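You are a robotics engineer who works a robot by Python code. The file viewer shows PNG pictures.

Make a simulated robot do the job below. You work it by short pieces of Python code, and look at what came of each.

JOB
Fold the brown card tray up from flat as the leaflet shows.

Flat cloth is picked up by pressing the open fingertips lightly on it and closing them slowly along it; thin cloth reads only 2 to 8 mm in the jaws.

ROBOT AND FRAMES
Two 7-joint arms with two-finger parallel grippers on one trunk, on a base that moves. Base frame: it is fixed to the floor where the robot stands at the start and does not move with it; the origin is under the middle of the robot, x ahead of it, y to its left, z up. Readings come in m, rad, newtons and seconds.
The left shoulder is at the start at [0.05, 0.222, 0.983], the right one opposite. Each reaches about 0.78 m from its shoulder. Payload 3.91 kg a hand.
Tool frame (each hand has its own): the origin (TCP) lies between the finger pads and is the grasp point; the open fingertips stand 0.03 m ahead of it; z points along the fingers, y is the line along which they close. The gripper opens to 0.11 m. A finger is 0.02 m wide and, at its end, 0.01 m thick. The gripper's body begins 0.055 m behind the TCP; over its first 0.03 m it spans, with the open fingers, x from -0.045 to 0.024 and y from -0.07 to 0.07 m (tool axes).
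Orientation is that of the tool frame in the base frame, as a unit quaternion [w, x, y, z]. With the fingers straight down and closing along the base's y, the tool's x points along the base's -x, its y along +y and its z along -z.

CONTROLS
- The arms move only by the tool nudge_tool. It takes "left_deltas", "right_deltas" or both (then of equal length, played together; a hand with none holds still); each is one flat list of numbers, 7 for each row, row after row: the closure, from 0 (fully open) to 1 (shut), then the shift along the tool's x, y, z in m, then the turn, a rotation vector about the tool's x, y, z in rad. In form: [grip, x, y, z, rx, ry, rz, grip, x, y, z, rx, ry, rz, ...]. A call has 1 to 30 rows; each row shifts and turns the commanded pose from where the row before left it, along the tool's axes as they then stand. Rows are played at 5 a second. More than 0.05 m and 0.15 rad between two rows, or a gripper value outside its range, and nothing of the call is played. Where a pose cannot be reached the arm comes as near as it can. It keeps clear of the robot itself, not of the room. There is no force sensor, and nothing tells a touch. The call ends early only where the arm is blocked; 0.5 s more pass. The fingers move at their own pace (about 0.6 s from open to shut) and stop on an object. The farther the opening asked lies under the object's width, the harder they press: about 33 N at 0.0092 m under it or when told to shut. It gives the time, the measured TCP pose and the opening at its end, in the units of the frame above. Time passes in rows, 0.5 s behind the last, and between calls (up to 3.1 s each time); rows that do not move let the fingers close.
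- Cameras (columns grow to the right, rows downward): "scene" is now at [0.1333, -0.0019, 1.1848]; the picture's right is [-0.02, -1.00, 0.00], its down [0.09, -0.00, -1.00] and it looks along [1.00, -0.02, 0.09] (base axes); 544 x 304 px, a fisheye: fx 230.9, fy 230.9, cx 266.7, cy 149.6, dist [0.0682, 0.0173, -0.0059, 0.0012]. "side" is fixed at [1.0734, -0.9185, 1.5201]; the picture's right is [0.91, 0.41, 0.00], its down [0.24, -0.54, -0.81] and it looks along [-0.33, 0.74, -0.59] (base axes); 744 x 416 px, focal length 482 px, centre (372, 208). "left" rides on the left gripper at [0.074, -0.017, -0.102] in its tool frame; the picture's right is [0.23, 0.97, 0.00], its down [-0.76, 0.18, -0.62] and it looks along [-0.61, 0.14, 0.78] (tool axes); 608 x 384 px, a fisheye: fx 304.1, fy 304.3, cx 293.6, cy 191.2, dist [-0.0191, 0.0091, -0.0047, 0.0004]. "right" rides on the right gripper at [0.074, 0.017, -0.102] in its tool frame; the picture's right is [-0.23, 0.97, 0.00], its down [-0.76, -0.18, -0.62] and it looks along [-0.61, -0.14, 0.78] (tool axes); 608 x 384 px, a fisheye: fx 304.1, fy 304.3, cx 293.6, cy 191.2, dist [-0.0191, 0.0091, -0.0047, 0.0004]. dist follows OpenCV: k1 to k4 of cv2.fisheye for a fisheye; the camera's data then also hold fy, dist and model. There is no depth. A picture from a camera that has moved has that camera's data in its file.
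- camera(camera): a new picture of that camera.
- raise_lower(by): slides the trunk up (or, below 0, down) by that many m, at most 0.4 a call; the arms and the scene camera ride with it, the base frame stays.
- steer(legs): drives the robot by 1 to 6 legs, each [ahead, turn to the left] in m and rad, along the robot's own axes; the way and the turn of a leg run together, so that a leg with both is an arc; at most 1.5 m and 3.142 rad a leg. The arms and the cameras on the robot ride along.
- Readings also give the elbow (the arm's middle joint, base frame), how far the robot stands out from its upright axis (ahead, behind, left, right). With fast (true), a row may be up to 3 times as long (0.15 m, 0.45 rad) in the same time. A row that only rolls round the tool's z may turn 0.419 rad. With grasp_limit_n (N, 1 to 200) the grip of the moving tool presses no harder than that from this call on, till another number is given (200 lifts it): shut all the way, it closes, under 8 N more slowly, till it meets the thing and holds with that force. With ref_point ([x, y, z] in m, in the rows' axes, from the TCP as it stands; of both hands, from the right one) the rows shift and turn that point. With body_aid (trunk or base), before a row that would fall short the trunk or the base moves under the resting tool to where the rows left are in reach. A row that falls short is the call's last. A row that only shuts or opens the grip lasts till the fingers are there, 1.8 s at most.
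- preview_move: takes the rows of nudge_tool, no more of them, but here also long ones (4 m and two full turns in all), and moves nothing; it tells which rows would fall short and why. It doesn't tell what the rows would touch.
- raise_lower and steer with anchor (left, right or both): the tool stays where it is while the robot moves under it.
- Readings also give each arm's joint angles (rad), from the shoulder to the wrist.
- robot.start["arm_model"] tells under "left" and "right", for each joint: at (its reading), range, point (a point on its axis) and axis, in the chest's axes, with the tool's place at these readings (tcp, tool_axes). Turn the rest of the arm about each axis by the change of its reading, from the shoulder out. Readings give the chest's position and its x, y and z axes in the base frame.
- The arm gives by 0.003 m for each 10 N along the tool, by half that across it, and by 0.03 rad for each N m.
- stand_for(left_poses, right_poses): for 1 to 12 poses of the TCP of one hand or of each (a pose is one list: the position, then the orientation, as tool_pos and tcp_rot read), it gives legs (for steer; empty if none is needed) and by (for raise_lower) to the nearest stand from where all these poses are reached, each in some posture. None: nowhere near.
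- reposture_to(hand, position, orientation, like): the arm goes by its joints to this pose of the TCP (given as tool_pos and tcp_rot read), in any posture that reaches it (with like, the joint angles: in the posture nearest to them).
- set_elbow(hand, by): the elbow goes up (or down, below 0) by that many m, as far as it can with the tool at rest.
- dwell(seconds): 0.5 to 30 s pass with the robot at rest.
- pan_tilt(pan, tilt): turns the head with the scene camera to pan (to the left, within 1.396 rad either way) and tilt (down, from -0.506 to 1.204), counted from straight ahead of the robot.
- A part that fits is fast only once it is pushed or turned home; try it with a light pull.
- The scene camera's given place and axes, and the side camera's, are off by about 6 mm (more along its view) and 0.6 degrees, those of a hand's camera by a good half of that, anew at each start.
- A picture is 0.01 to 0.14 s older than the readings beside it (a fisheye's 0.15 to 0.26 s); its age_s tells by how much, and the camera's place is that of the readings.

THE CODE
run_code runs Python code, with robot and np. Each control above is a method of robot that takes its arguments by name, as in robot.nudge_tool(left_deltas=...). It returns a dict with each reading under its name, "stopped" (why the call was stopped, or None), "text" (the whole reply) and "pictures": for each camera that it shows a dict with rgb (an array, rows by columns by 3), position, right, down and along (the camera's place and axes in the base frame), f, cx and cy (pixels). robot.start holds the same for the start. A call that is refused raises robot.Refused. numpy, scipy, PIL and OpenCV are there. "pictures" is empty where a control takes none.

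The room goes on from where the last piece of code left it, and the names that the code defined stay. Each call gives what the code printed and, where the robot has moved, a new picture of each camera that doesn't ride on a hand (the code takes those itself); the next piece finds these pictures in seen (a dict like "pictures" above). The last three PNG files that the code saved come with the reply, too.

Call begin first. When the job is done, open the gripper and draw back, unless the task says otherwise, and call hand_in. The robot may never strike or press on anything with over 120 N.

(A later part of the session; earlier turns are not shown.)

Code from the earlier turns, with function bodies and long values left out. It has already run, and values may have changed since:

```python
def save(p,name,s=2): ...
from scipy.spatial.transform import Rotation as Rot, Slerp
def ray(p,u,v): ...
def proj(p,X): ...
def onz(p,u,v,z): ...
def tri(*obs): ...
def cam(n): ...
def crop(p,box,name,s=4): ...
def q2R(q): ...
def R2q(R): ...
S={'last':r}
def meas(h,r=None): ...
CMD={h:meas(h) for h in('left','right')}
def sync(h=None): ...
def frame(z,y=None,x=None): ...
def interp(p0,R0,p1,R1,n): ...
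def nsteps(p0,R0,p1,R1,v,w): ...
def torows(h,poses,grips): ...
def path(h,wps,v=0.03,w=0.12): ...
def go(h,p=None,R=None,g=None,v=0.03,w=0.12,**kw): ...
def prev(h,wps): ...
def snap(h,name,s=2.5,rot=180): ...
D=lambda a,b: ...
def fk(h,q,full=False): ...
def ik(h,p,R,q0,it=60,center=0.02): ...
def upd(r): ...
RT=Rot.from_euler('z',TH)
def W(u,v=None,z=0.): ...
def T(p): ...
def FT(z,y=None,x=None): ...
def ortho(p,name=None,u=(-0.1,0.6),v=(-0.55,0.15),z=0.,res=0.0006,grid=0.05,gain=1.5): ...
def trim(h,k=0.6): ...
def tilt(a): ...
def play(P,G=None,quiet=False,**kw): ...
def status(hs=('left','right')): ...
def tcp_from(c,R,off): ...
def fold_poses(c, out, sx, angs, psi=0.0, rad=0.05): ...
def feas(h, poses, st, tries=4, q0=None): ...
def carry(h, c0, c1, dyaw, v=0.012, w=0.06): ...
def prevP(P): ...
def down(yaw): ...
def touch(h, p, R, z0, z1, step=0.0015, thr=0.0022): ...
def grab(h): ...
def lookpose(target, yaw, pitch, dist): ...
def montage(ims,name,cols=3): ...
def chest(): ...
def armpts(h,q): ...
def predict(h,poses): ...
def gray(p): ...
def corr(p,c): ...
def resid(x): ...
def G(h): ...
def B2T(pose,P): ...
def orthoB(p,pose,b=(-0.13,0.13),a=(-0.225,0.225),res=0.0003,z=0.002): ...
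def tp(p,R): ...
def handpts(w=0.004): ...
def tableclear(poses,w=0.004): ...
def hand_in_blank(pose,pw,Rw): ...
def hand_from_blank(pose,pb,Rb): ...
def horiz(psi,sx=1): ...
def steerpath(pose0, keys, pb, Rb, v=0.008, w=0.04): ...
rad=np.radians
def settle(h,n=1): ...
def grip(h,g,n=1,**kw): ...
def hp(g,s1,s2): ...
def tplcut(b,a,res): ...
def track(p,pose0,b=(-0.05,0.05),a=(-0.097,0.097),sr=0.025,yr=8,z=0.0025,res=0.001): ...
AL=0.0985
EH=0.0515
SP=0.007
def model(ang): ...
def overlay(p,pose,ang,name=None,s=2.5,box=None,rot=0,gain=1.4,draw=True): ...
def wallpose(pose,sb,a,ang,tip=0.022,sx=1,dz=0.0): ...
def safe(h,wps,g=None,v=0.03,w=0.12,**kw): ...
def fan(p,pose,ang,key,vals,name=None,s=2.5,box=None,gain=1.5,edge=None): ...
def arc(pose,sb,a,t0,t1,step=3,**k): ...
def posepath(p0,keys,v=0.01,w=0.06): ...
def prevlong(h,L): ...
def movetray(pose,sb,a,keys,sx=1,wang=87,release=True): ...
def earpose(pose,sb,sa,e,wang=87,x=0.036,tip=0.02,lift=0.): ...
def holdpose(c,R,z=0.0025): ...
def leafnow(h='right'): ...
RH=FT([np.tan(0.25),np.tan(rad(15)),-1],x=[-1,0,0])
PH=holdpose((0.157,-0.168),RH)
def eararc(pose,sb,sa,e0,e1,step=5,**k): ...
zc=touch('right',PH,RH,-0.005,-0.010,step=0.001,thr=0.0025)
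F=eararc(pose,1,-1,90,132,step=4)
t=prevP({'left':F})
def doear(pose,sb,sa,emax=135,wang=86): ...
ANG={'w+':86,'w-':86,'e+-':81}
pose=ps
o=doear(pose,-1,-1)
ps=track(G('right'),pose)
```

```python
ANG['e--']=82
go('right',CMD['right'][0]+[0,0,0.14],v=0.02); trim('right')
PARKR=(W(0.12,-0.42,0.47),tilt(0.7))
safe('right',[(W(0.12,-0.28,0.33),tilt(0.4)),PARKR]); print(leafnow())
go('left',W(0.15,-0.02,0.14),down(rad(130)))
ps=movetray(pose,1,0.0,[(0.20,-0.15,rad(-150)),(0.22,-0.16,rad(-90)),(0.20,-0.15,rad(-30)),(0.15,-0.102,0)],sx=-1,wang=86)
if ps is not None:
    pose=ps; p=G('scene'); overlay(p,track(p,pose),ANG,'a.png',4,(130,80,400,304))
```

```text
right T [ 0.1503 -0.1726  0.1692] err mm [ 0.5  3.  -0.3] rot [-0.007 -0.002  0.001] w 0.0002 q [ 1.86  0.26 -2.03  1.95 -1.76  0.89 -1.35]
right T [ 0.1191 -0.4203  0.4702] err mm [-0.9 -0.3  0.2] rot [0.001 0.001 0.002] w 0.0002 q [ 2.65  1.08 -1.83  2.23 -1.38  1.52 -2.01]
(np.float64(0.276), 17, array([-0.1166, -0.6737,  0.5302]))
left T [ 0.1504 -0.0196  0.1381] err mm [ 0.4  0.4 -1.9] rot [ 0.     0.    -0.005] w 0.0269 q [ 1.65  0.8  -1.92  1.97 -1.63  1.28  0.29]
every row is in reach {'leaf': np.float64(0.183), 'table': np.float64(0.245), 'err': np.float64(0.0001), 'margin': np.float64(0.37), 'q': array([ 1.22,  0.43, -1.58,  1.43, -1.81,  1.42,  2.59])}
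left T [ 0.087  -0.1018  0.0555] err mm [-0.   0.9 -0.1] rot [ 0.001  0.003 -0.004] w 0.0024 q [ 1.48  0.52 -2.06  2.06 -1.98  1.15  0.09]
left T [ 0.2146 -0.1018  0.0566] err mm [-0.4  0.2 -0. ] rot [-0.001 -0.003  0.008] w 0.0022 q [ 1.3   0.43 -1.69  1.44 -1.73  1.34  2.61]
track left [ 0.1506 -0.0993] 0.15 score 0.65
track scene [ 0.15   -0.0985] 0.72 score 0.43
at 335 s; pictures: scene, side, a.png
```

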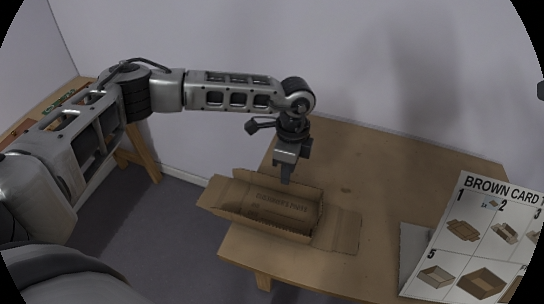

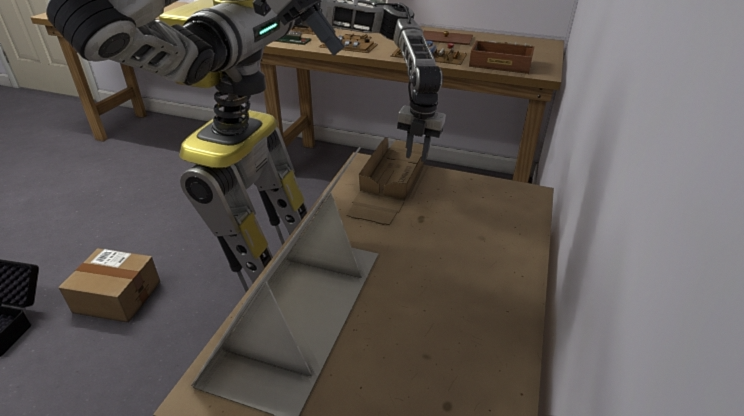

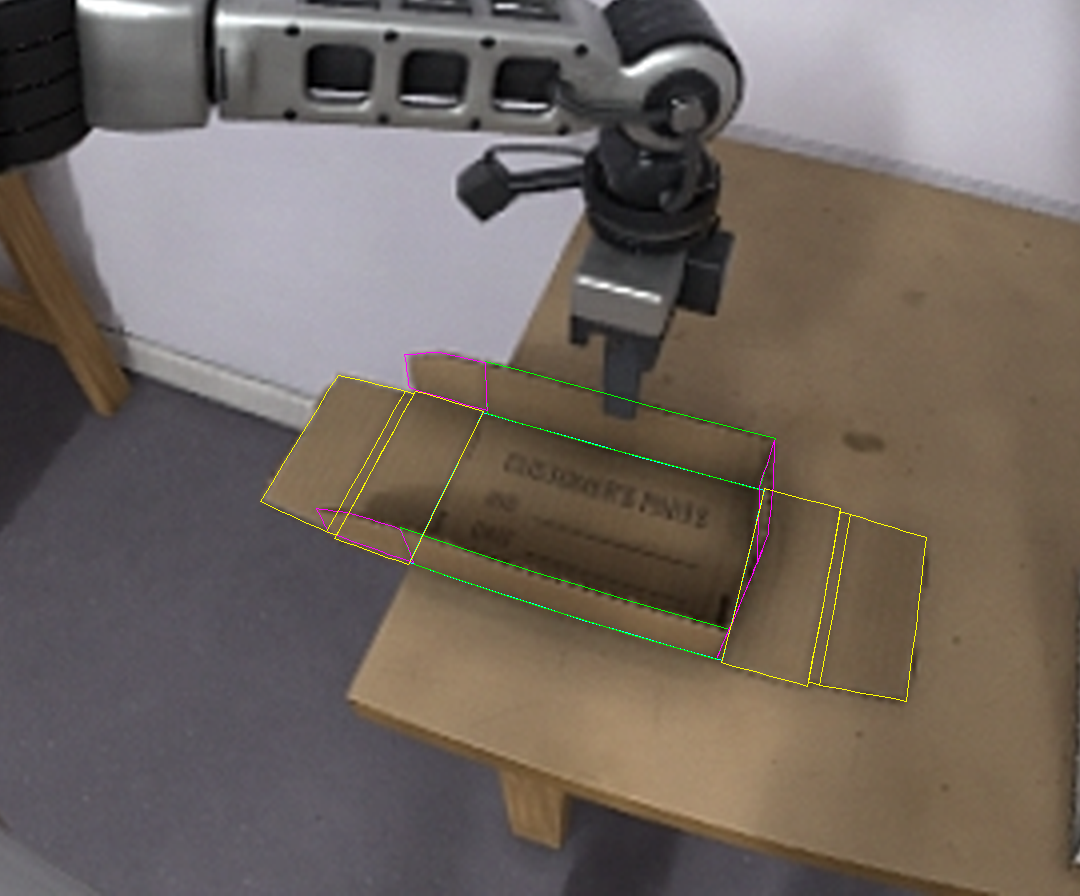

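```python
safe('left',[(W(0.17,-0.02,0.15),down(rad(180))),(W(0.09,0.07,0.15),down(rad(90)))]); trim('left')
def hold(c,R=None,pre_track=True):
    global pose
    R=R or RH; P=holdpose(c,R)
    if not safe('right',[(W(0.12,-0.28,0.33),tilt(0.4)),(P+[0,0,0.14],R)],g=1.0): return
    trim('right')
    r=robot.set_elbow(hand='right',by=0.05); S['last']=r
    if pre_track: pose=track(G('right'),pose)
    for dz in(0.08,0.04,0.008):
        go('right',P+[0,0,dz],R,v=0.02,quiet=True); trim('right'); cl=leafnow()
        if cl[0]<0.095: print('too near',cl); return
    z=touch('right',P,R,0.002,-0.010,step=0.0015,thr=0.0025); print(leafnow()); return z
hold((0.157,-0.157))
pR=G('right'); pose=track(pR,pose); overlay(pR,pose,ANG,'a.png',2,rot=180)
```

```text
left T [0.0893 0.0694 0.1505] err mm [-0.7 -0.6  0.5] rot [-0.003  0.003 -0.002] w 0.0303 q [ 1.5   1.23 -1.75  2.22 -1.74  1.39 -0.57]
right T [ 0.1512 -0.1653  0.1756] err mm [ 1.4 -0.8  0.1] rot [-0.005 -0.     0.001] w 0.0002 q [ 1.84  0.23 -2.03  1.91 -1.76  0.89 -1.35]
track right [ 0.1481 -0.1006] 0.52 score 0.7
2.0 3.3 | 0.5 2.2 | -1.0 1.1 | -2.5 -0.3 | -4.0 -1.4 | 
(np.float64(0.109), 8, array([ 0.1021, -0.4414,  0.3899]))
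track right [ 0.1481 -0.1023] 0.93 score 0.47
at 351 s; pictures: scene, side, a.png
```

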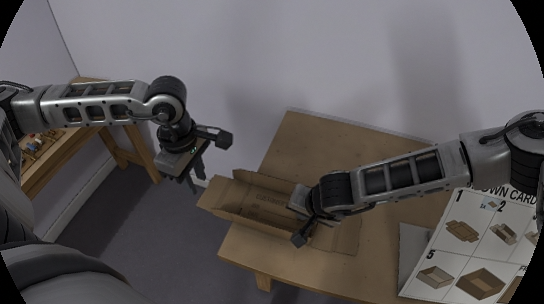

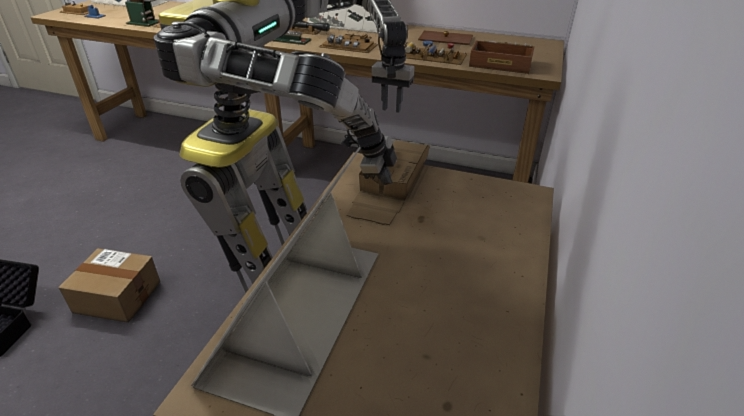

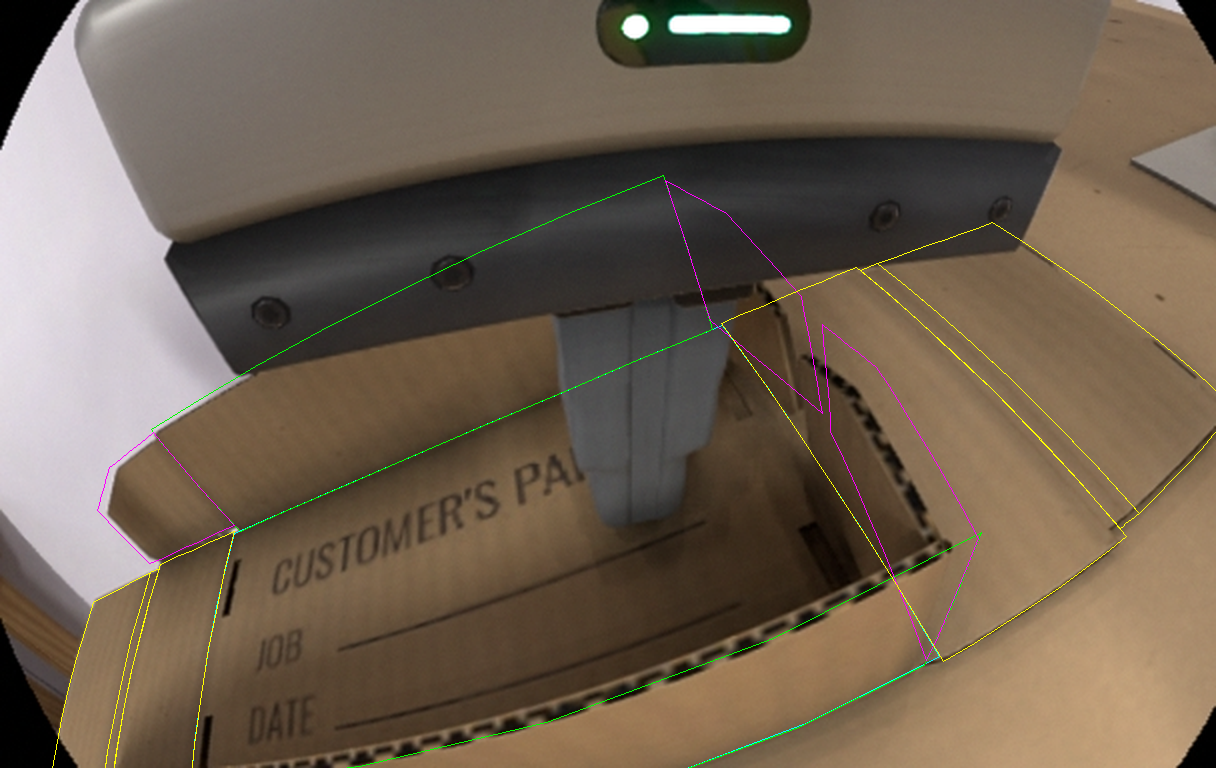

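```python
def readz(h,n=3):
    zs=[]
    for i in range(n):
        go(h,CMD[h][0],quiet=True); zs.append(meas(h)[0][2])
    return np.mean(zs)
P=holdpose((0.157,-0.157),RH)
for dz in(-0.0055,-0.007):
    go('right',P+[0,0,dz],RH,quiet=True); print(dz,round((meas('right')[0][2]-P[2])*1000,1))
pR=G('right'); pose=track(pR,pose)
```

```text
-0.0055 -1.5
-0.007 -1.8
track right [ 0.1495 -0.1011] 0.63 score 0.58
at 351 s; pictures: scene, side
```

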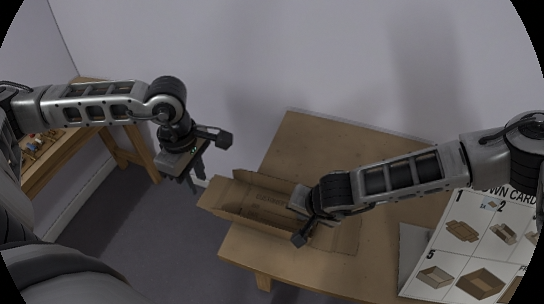

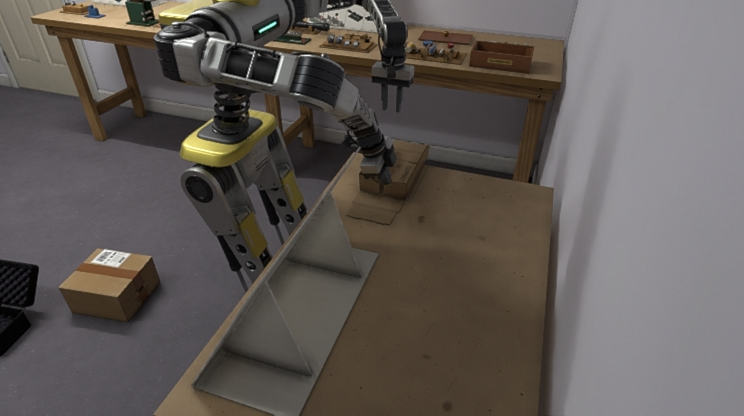

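```python
o1=doear(pose,-1,1,emax=134); ps=track(G('right'),pose)
if o1 is not None and np.linalg.norm(ps[:2]-pose[:2])<0.004:
    o2=doear(pose,1,1,emax=134); ps=track(G('right'),pose)
    ANG.update({'e-+':82,'e++':82})
    montage([overlay(o1[1],pose,{**ANG,'e++':0},s=2.4,box=(120,0,500,240)),overlay(o2[1],pose,ANG,s=2.4,box=(120,0,500,240))],'a.png',2)
```

```text
every row is in reach
left T [0.0844 0.0298 0.0524] err mm [1.  0.6 1.3] rot [ 0.001 -0.002 -0.   ] w 0.0082 q [ 1.26  1.04 -1.86  2.14 -2.1   1.18 -0.32]
left T [ 0.1119 -0.032   0.0533] err mm [ 2.1 -0.4  0.4] rot [ 0.001 -0.001  0.001] w 0.0059 q [ 1.51  0.74 -2.11  2.03 -1.98  1.07 -2.47]
left T [ 0.1177 -0.0015  0.1104] err mm [2.1 0.6 1.9] rot [ 0.001 -0.006  0.007] w 0.0276 q [ 1.56  0.92 -1.95  2.13 -1.87  1.22 -1.73]
track right [ 0.15   -0.1007] 0.51 score 0.58
every row is in reach
left T [0.2117 0.0319 0.0497] err mm [-1.1  1.3 -1.4] rot [-0.001  0.005 -0.   ] w 0.0066 q [ 1.38  0.74 -1.84  1.51 -1.64  1.22 -0.77]
left T [ 0.1868 -0.0306  0.0525] err mm [-0.8  0.1 -0.4] rot [-0.     0.007 -0.005] w 0.0067 q [ 1.32  0.65 -1.77  1.62 -1.73  1.28  1.77]
left T [ 0.1796 -0.0003  0.1083] err mm [-1.7  1.1 -0.2] rot [-0.003  0.001 -0.006] w 0.0273 q [ 1.46  0.78 -1.78  1.75 -1.65  1.33  0.86]
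track right [ 0.1499 -0.1006] 0.58 score 0.57
at 384 s; pictures: scene, side, a.png
```

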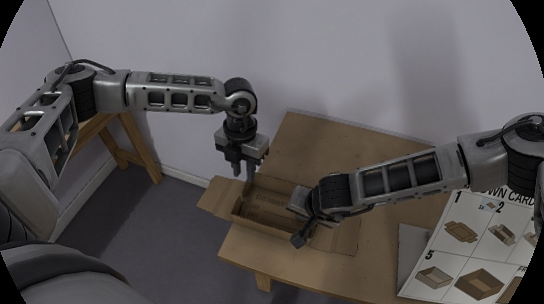

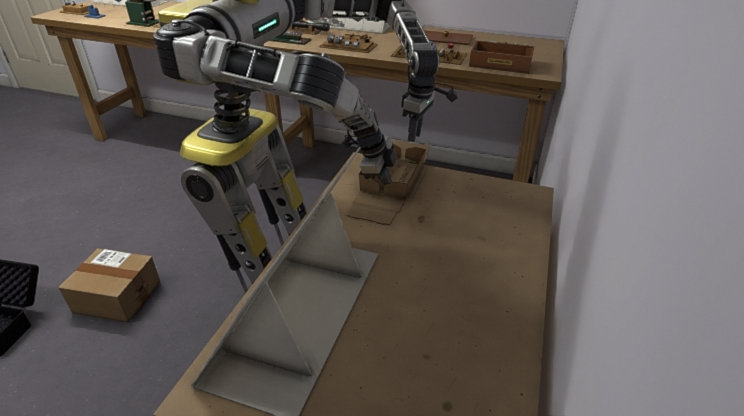

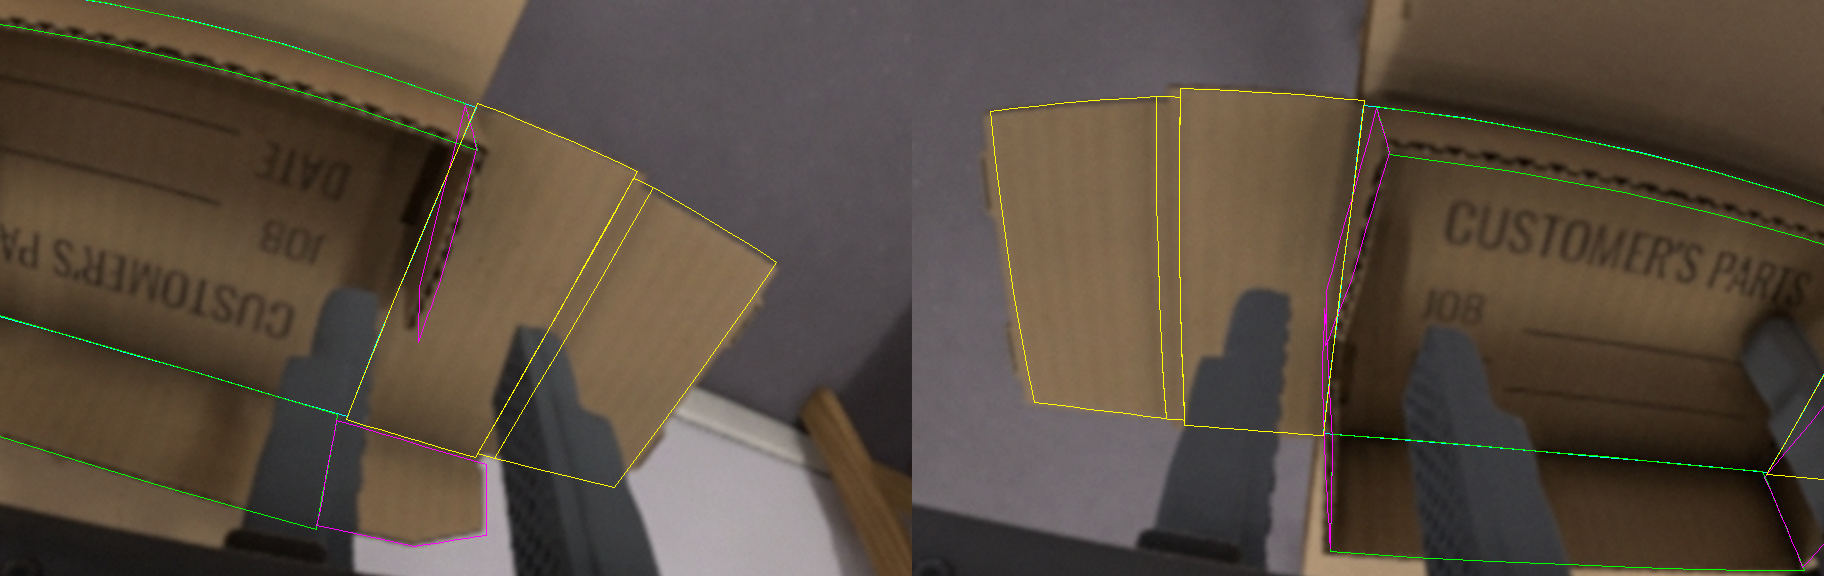

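```python
safe('left',[(W(0.14,0.16,0.16),down(rad(150)))]); trim('left')
go('right',CMD['right'][0]+[0,0,0.10],v=0.02); trim('right')
IV=[]
for tg,yaw,pitch,dist in [([0.15,-0.10,0.03],0,-0.3,0.22),([0.15,-0.06,0.03],-90,-0.1,0.22)]:
    p_,R_=lookpose(tg,rad(yaw),pitch,dist); print(T(p_))
    if safe('right',[(p_,R_)],g=0.0): trim('right'); robot.dwell(seconds=0.5); p=G('right'); IV.append((p,track(p,pose)))
for (p,ps),n in zip(IV,'ab'): overlay(p,ps,ANG,n+'.png',3,box=(60,0,560,260),rot=180)
```

```text
left T [0.14   0.1615 0.161 ] err mm [-0.   1.5  1. ] rot [ 0.001  0.004 -0.005] w 0.0273 q [ 1.54  1.32 -1.74  1.92 -1.64  1.4   0.08]
right T [ 0.1495 -0.1658  0.1282] err mm [-0.3 -1.2 -0.3] rot [-0.003 -0.002 -0.001] w 0.0002 q [ 1.78  0.19 -2.13  1.88 -1.88  0.8  -1.26]
[ 0.173 -0.1    0.13 ]
right T [ 0.1734 -0.1007  0.1311] err mm [ 0.5 -0.7  1.1] rot [0.001 0.001 0.004] w 0.1101 q [ 1.55 -0.21 -1.94  0.94 -1.1   1.41 -2.09]
track right [ 0.1493 -0.0994] 0.23 score 0.81
[ 0.15   -0.0626  0.1326]
right T [ 0.1499 -0.062   0.1323] err mm [-0.1  0.6 -0.3] rot [ 0.002 -0.004 -0.005] w 0.1101 q [ 1.74 -0.24 -2.08  1.29 -1.21  1.   -0.18]
track right [ 0.1496 -0.0995] 0.49 score 0.85
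at 393 s; pictures: scene, side, a.png, b.png
```

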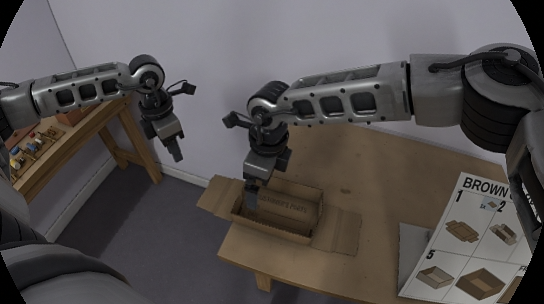

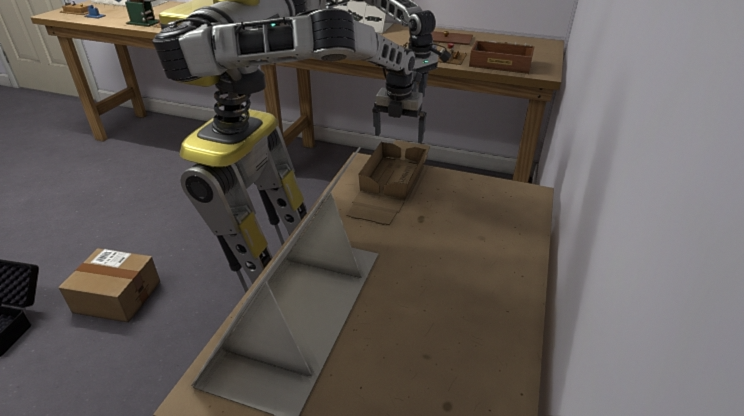

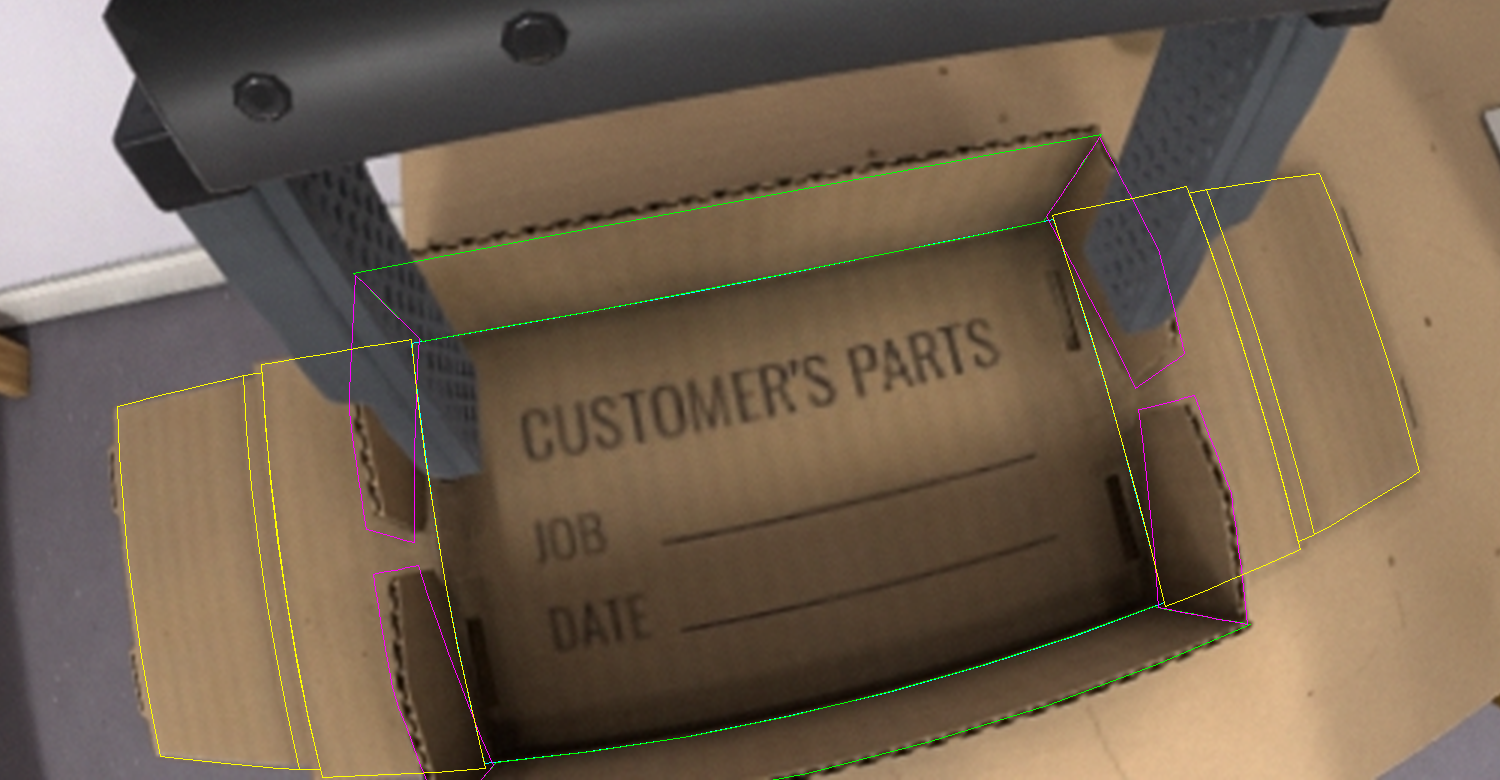

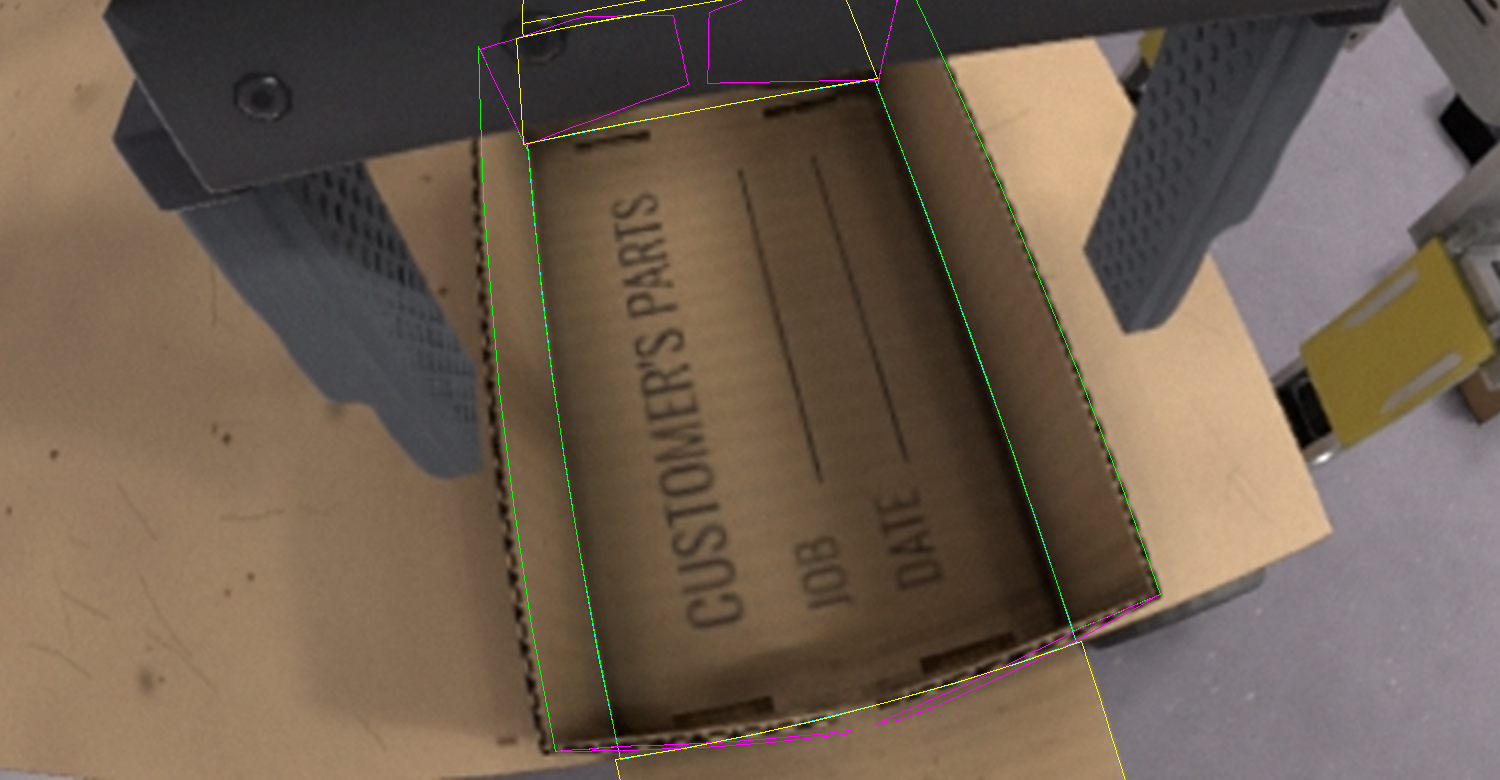

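```python
pose=IV[1][1]; ANG.update({'w+':84,'w-':86,'e++':85,'e-+':85,'e+-':83,'e--':83})
def endframe(sa,pitch,sx=1):
    # tool pointing inward, pitched down by 'pitch'; y is 'up' at pitch 0
    o=np.array([0,sa,0.]);up=np.array([0,0,1.])
    return frame(-o*np.cos(pitch)-up*np.sin(pitch),y=sx*(up*np.cos(pitch)-o*np.sin(pitch)))
def sz(sa,s,z,b=0.): return np.array([b,sa*(AL+s),z])
def liftpose(pose,sa,th,r=0.038,ds=0.,dz=0.,b=0.):
    t=rad(th);s=r*np.cos(t)+0.0025*np.sin(t);z=0.0025+r*np.sin(t)-0.0025*np.cos(t)
    return hand_from_blank(pose,sz(sa,s+0.03+ds,z-0.01+dz,b),endframe(sa,0))
def wrapgeom(beta,d=0.034,th=90):
    t=rad(th);be=rad(beta);e=lambda a:np.array([np.cos(a),np.sin(a)]);no=lambda a:np.array([np.sin(a),-np.cos(a)])
    H0=np.array([0,0.0025]);H1=H0+EH*e(t);H2=H1+SP*e(t+be/2)
    A=H1-d*e(t)+0.0025*no(t);B=H2+d*e(t+be)+0.0025*no(t+be)
    return A,B,t-np.pi/2+be/2
def wrappose(pose,sa,beta,d=0.034,th=90,back=0.,b=0.):
    A,B,pitch=wrapgeom(beta,d,th);R=endframe(sa,pitch);m=(A+B)/2
    p=sz(sa,m[0],m[1],b)-R.apply([0,0,0.03+back]);return hand_from_blank(pose,p,R),np.linalg.norm(A-B)
Ls=[liftpose(pose,1,0,ds=0.05,dz=-0.02),liftpose(pose,1,0,dz=-0.02)]+[liftpose(pose,1,t) for t in range(0,91,10)]
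Ws=[wrappose(pose,1,b)[0] for b in range(0,181,15)]
print(tableclear(Ls,0.0),[round(wrappose(pose,1,b)[1],4) for b in range(0,181,30)])
A=path('left',[(W(0.14,0.2,0.10),RT*Rot.from_euler('x',-0.8)*RT.inv()*down(rad(170))),Ls[0]])
print(predict('left',A),predict('left',A+Ls[1:]),predict('left',A+Ls[1:]+Ws))
print(prevlong('left',A+Ls[1:]))
```

```text
0.0177 [np.float64(0.075), np.float64(0.074), np.float64(0.0684), np.float64(0.0586), np.float64(0.0453), np.float64(0.0294), np.float64(0.012)]
{'leaf': np.float64(0.563), 'table': np.float64(0.225), 'err': np.float64(0.0386), 'margin': np.float64(0.0), 'q': array([ 0.67,  0.47, -1.51,  0.03, -0.06,  2.  , -0.9 ])} {'leaf': np.float64(0.517), 'table': np.float64(0.217), 'err': np.float64(0.0386), 'margin': np.float64(0.0), 'q': array([ 0.67,  0.8 , -1.41,  0.89, -0.11,  1.48, -0.78])} {'leaf': np.float64(0.411), 'table': np.float64(0.217), 'err': np.float64(0.0386), 'margin': np.float64(0.0), 'q': array([ 1.31,  0.81, -1.81,  1.85, -1.88,  1.22,  1.12])}
left hand would fall short: row 14, 15 (row 14: the arm is stretched; short by 0.015 m and 0.07 rad; another posture of the arm reaches the last pose; with body_aid the robot looks for a place from which the rows are in reach)
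at 393 s; pictures: scene, side
```

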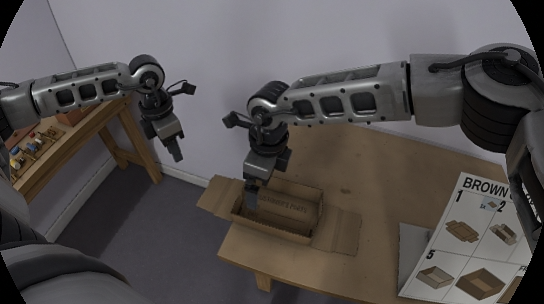

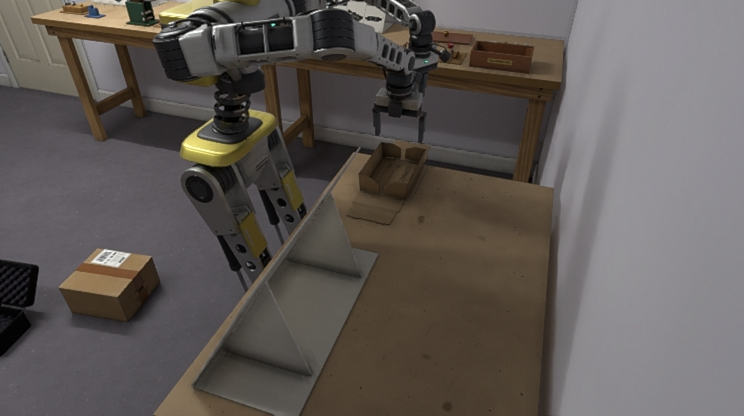

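```python
safe('right',[(W(0.12,-0.28,0.33),tilt(0.4))]); trim('right')
ps=movetray(pose,1,0.03,[(0.10,-0.1005,0)],sx=1,wang=85)
```

```text
right T [ 0.1206 -0.2796  0.33  ] err mm [0.6 0.4 0. ] rot [ 0.004 -0.003  0.008] w 0.1101 q [ 2.31  0.53 -1.93  2.22 -1.44  1.25 -1.53]
every row is in reach {'leaf': np.float64(0.345), 'table': np.float64(0.245), 'err': np.float64(0.0), 'margin': np.float64(0.6), 'q': array([ 1.29,  0.59, -1.74,  1.67, -1.76,  1.32, -0.45])}
left T [ 0.2169 -0.0678  0.0551] err mm [ 1.7  1.1 -0.4] rot [-0.003  0.002  0.001] w 0.0025 q [ 1.37  0.49 -1.81  1.44 -1.63  1.26 -0.59]
left T [ 0.1648 -0.0707  0.0563] err mm [-1.1 -0.2 -0.2] rot [-0.005 -0.003  0.002] w 0.0023 q [ 1.37  0.57 -1.84  1.68 -1.71  1.25 -0.43]
track left [ 0.1    -0.1034] 0.63 score 0.57
at 405 s; pictures: scene, side
```

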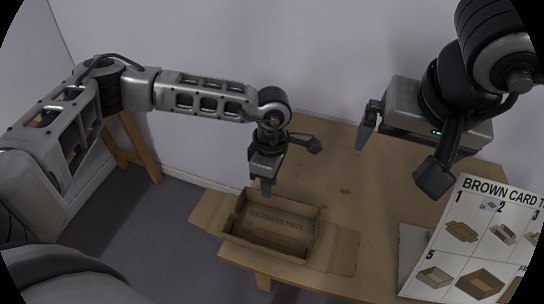

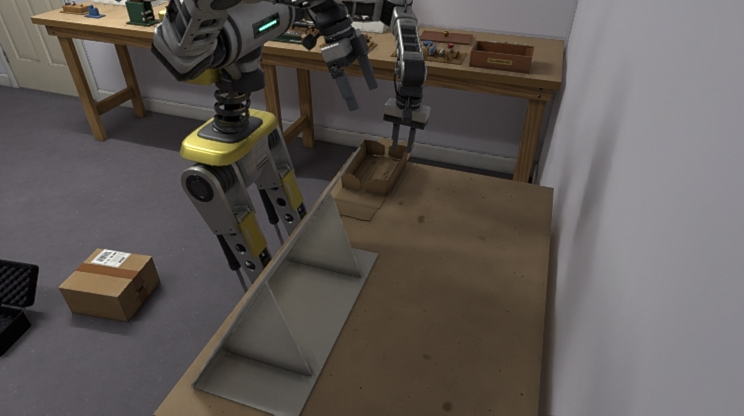

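```python
pose=ps
safe('left',[(W(0.08,0.12,0.17),down(rad(140)))],g=1.0); trim('left')
RH=FT([np.tan(0.25),np.tan(rad(8)),-1],x=[-1,0,0])
def hold(c,R=None):
    global pose
    R=R or RH; P=holdpose(c,R)
    if not safe('right',[(P+[0,0,0.14],R)],g=1.0): return
    trim('right')
    r=robot.set_elbow(hand='right',by=0.04); S['last']=r
    pose=track(G('right'),pose)
    for dz in(0.08,0.04,0.008):
        go('right',P+[0,0,dz],R,v=0.02,quiet=True); trim('right'); cl=leafnow()
        if cl[0]<0.095: print('too near',cl); return
    zs=[]
    for dz in np.arange(0.002,-0.0101,-0.0015):
        go('right',P+[0,0,dz],R,quiet=True); e=meas('right')[0][2]-P[2]; zs.append((round(dz*1000,1),round(e*1000,1)))
        if e-dz>0.0036: break
    print(zs,leafnow()); pose=track(G('right'),pose); return True
hold((0.107,-0.158))
def liftapproach(pose,sa):
    bs=-sa*0.095   # toward the robot
    p1,R1=liftpose(pose,sa,0,ds=0.012,dz=-0.022,b=bs)
    return [(p1+RT.apply([0,0.02,0.13]),RT*Rot.from_euler('x',-0.8)*RT.inv()*down(rad(170))),(p1+[0,0,0.07],R1),(p1,R1),liftpose(pose,sa,0,ds=0.012,dz=-0.022),liftpose(pose,sa,0,ds=0.004,dz=-0.022)]
wps=liftapproach(pose,1); A=path('left',wps); print([T(w[0]) for w in wps])
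Ls=[liftpose(pose,1,t) for t in range(0,91,10)]
print(tableclear(A,0.0),predict('left',A+Ls),prevlong('left',A+Ls))
```

```text
left T [0.0801 0.1206 0.1694] err mm [ 0.1  0.6 -0.6] rot [0.003 0.001 0.001] w 0.0001 q [ 1.57  1.41 -1.76  2.22 -1.69  1.42  0.12]
right T [ 0.1027 -0.1624  0.1748] err mm [ 3.  -0.3 -0.3] rot [-0.006  0.003 -0.006] w 0.0575 q [ 1.92  0.11 -2.06  2.01 -1.74  0.98 -1.17]
track right [ 0.1012 -0.1031] 0.34 score 0.64
[(np.float64(2.0), np.float64(-0.0)), (np.float64(0.5), np.float64(-0.1)), (np.float64(-1.0), np.float64(-1.1)), (np.float64(-2.5), np.float64(-1.2)), (np.float64(-4.0), np.float64(-1.6)), (np.float64(-5.5), np.float64(-1.6))] (np.float64(0.139), 8, array([ 0.1027, -0.4014,  0.4008]))
track right [ 0.1    -0.1035] 0.18 score 0.52
[array([0.0044, 0.0947, 0.098 ]), array([0.0044, 0.0747, 0.038 ]), array([ 0.0044,  0.0747, -0.032 ]), array([ 0.0994,  0.075 , -0.032 ]), array([ 0.0995,  0.067 , -0.032 ])]
0.0404 {'leaf': np.float64(0.513), 'table': np.float64(0.22), 'err': np.float64(0.0006), 'margin': np.float64(0.23), 'q': array([ 0.56,  0.93, -1.38,  1.13, -0.11,  1.38, -0.84])} every row is in reach
at 417 s; pictures: scene, side
```

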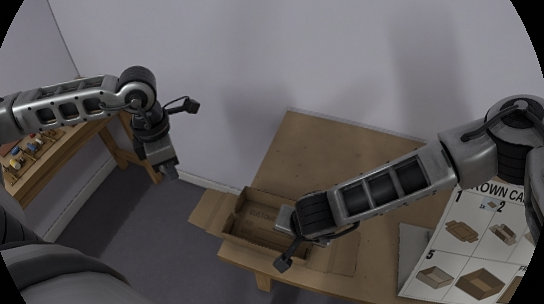

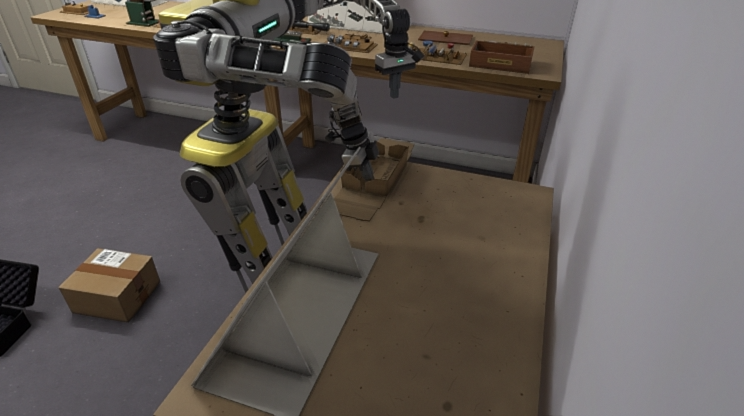

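```python
if play({'left':A}):
    settle('left')
    go('left',*liftpose(pose,1,0,ds=0.003),v=0.005)
    play({'left':[liftpose(pose,1,t,ds=0.003*max(0,1-t/30)) for t in range(4,61,4)]})
    p=G('scene'); pR=G('right')
    montage([overlay(p,track(p,pose),{**ANG,'E+':60},s=4,box=(120,120,340,304)),overlay(pR,pose,{**ANG,'E+':60},s=2,box=(200,0,608,368),rot=180)],'a.png',2)
```

```text
left T [ 0.0981  0.0672 -0.0307] err mm [-1.3  0.2  1.3] rot [-0.002  0.004 -0.005] w 0.0001 q [ 0.71  0.63 -2.04  0.48  0.38  1.76 -1.07]
left T [ 0.1003  0.0655 -0.0105] err mm [ 0.8 -0.4 -0.5] rot [ 0.001  0.004 -0.003] w 0.0001 q [ 0.79  0.75 -2.05  0.72  0.34  1.66 -1.08]
left T [0.0996 0.0466 0.0228] err mm [ 0.1  0.5 -1.4] rot [0.004 0.003 0.002] w 0.0001 q [ 0.91  0.89 -2.05  1.03  0.3   1.48 -1.07]
track scene [ 0.1007 -0.1002] 0.26 score 0.51
at 427 s; pictures: scene, side, a.png
```

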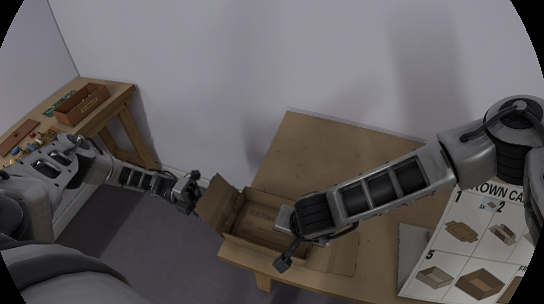

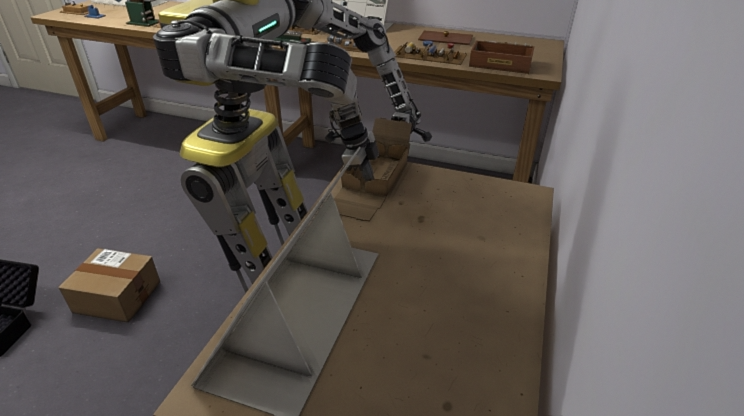

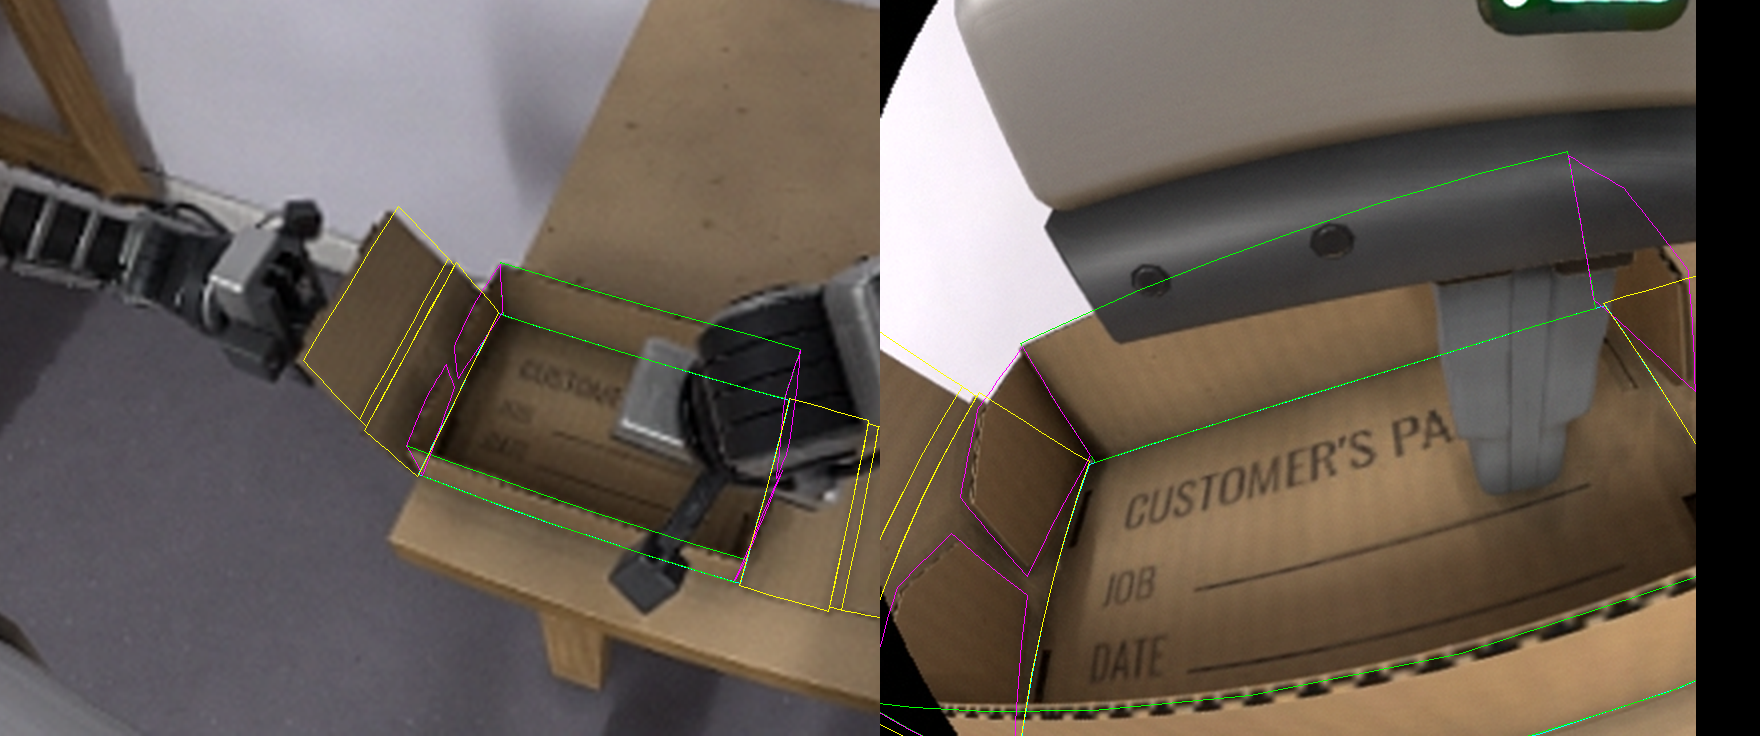

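```python
play({'left':[liftpose(pose,1,t) for t in range(63,91,3)]})
p=G('scene'); pR=G('right'); ps=track(pR,pose)
montage([overlay(p,track(p,pose),{**ANG,'E+':90},s=4,box=(120,120,340,304)),overlay(pR,ps,{**ANG,'E+':90},s=3,box=(360,0,608,245),rot=180)],'a.png',2)
```

```text
left T [0.1003 0.0278 0.0302] err mm [ 0.8  0.3 -0.3] rot [ 0.001  0.004 -0.003] w 0.0001 q [ 0.95  0.89 -2.08  1.12  0.31  1.41 -1.08]
track right [ 0.0998 -0.1034] 0.23 score 0.48
track scene [ 0.1007 -0.101 ] 0.11 score 0.54
at 429 s; pictures: scene, side, a.png
```

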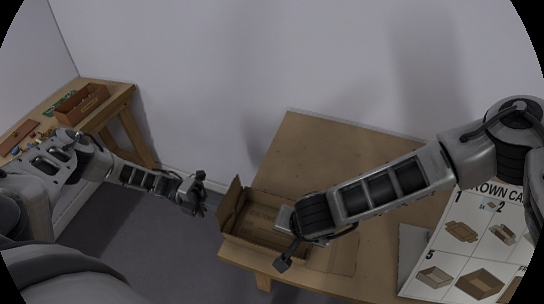

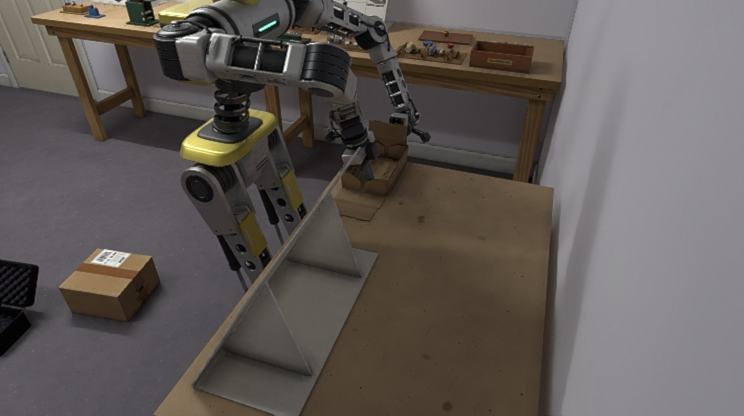

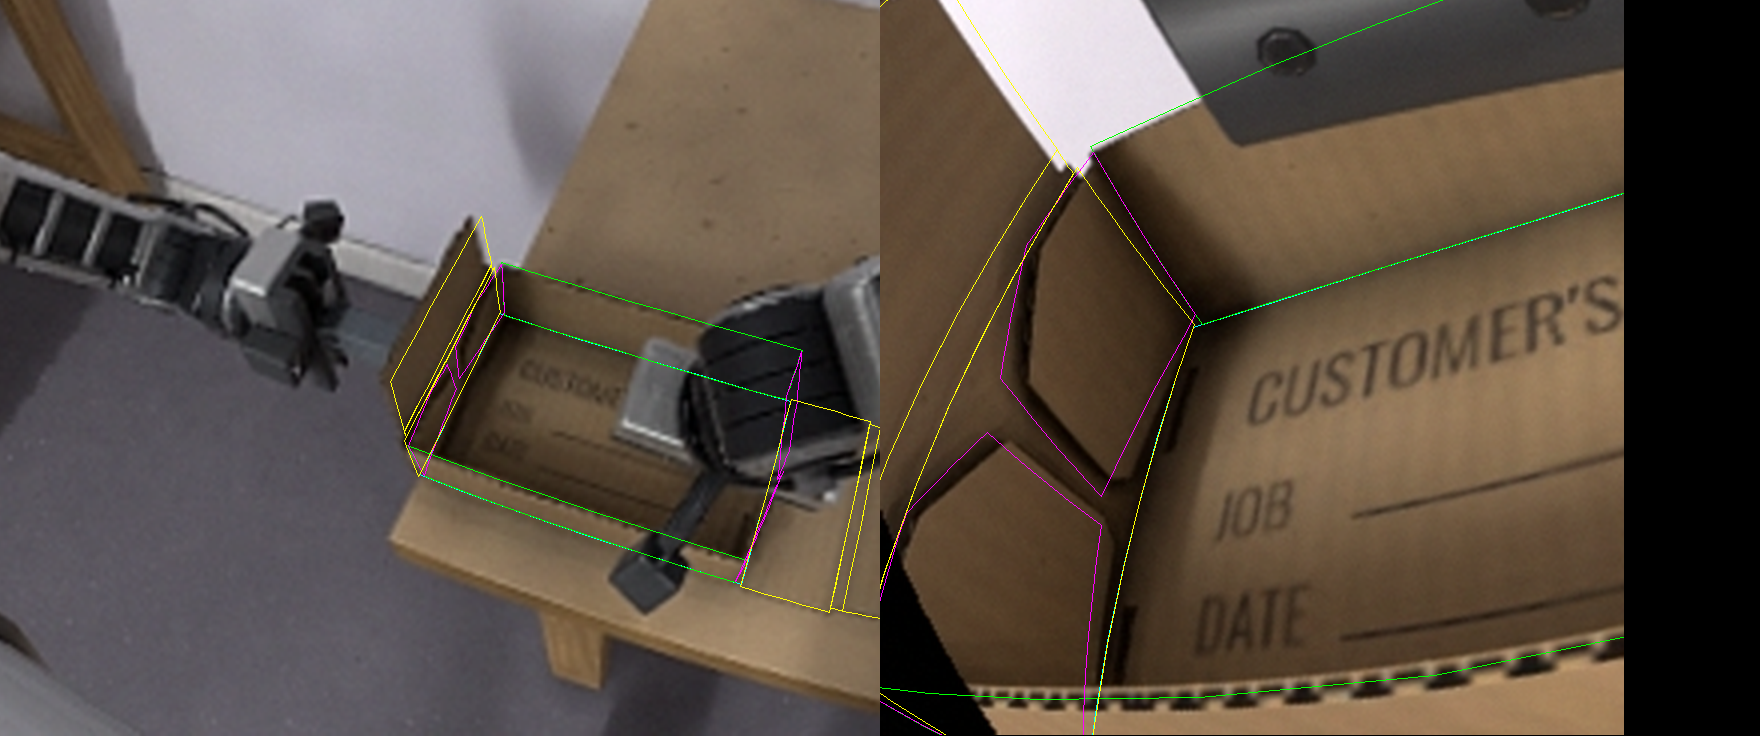

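```python
go('left',*liftpose(pose,1,90,ds=-0.002))
play({'left':[liftpose(pose,1,t) for t in range(85,44,-5)]},quiet=True)
go('left',*liftpose(pose,1,45,ds=0.04),v=0.01)
pR=G('right'); p=G('scene')
montage([overlay(p,track(p,pose),{**ANG,'E+':58},s=4,box=(120,120,340,304)),overlay(pR,pose,{**ANG,'E+':58},s=3,box=(360,0,608,245),rot=180)],'a.png',2)
go('right',CMD['right'][0]+[0,0,0.14],v=0.02); trim('right')
safe('right',[(W(0.12,-0.28,0.33),tilt(0.4)),PARKR]); trim('right')
safe('left',[(W(0.10,0.15,0.13),RT*Rot.from_euler('x',-0.8)*RT.inv()*down(rad(170))),(W(0.11,0.05,0.20),down(rad(150))),(W(0.10,-0.08,0.18),down(rad(100)))]); trim('left')
```

```text
left T [0.1002 0.0276 0.0295] err mm [ 0.7  2.1 -1. ] rot [ 0.004  0.003 -0.001] w 0.0001 q [ 0.95  0.89 -2.08  1.13  0.31  1.41 -1.08]
left T [0.0994 0.0933 0.0183] err mm [ 0.  -0.3  0.7] rot [0.003 0.002 0.   ] w 0.0001 q [ 0.86  0.86 -2.05  0.82  0.3   1.66 -1.05]
track scene [ 0.1008 -0.1006] 0.29 score 0.5
right T [ 0.0997 -0.1621  0.1689] err mm [ 0.1 -0.1 -0.7] rot [0.003 0.005 0.002] w 0.0 q [ 1.9   0.11 -2.05  2.02 -1.77  0.98 -1.16]
right T [ 0.1185 -0.4201  0.4702] err mm [-1.5 -0.1  0.2] rot [-0.003 -0.005  0.001] w 0.0 q [ 2.62  1.09 -1.82  2.27 -1.41  1.51 -1.98]
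left T [ 0.1011 -0.0797  0.1811] err mm [1.1 0.3 1.1] rot [-0.001 -0.002  0.003] w 0.0001 q [ 1.8   0.65 -1.97  2.14 -1.55  1.26  0.05]
at 443 s; pictures: scene, side, a.png
```

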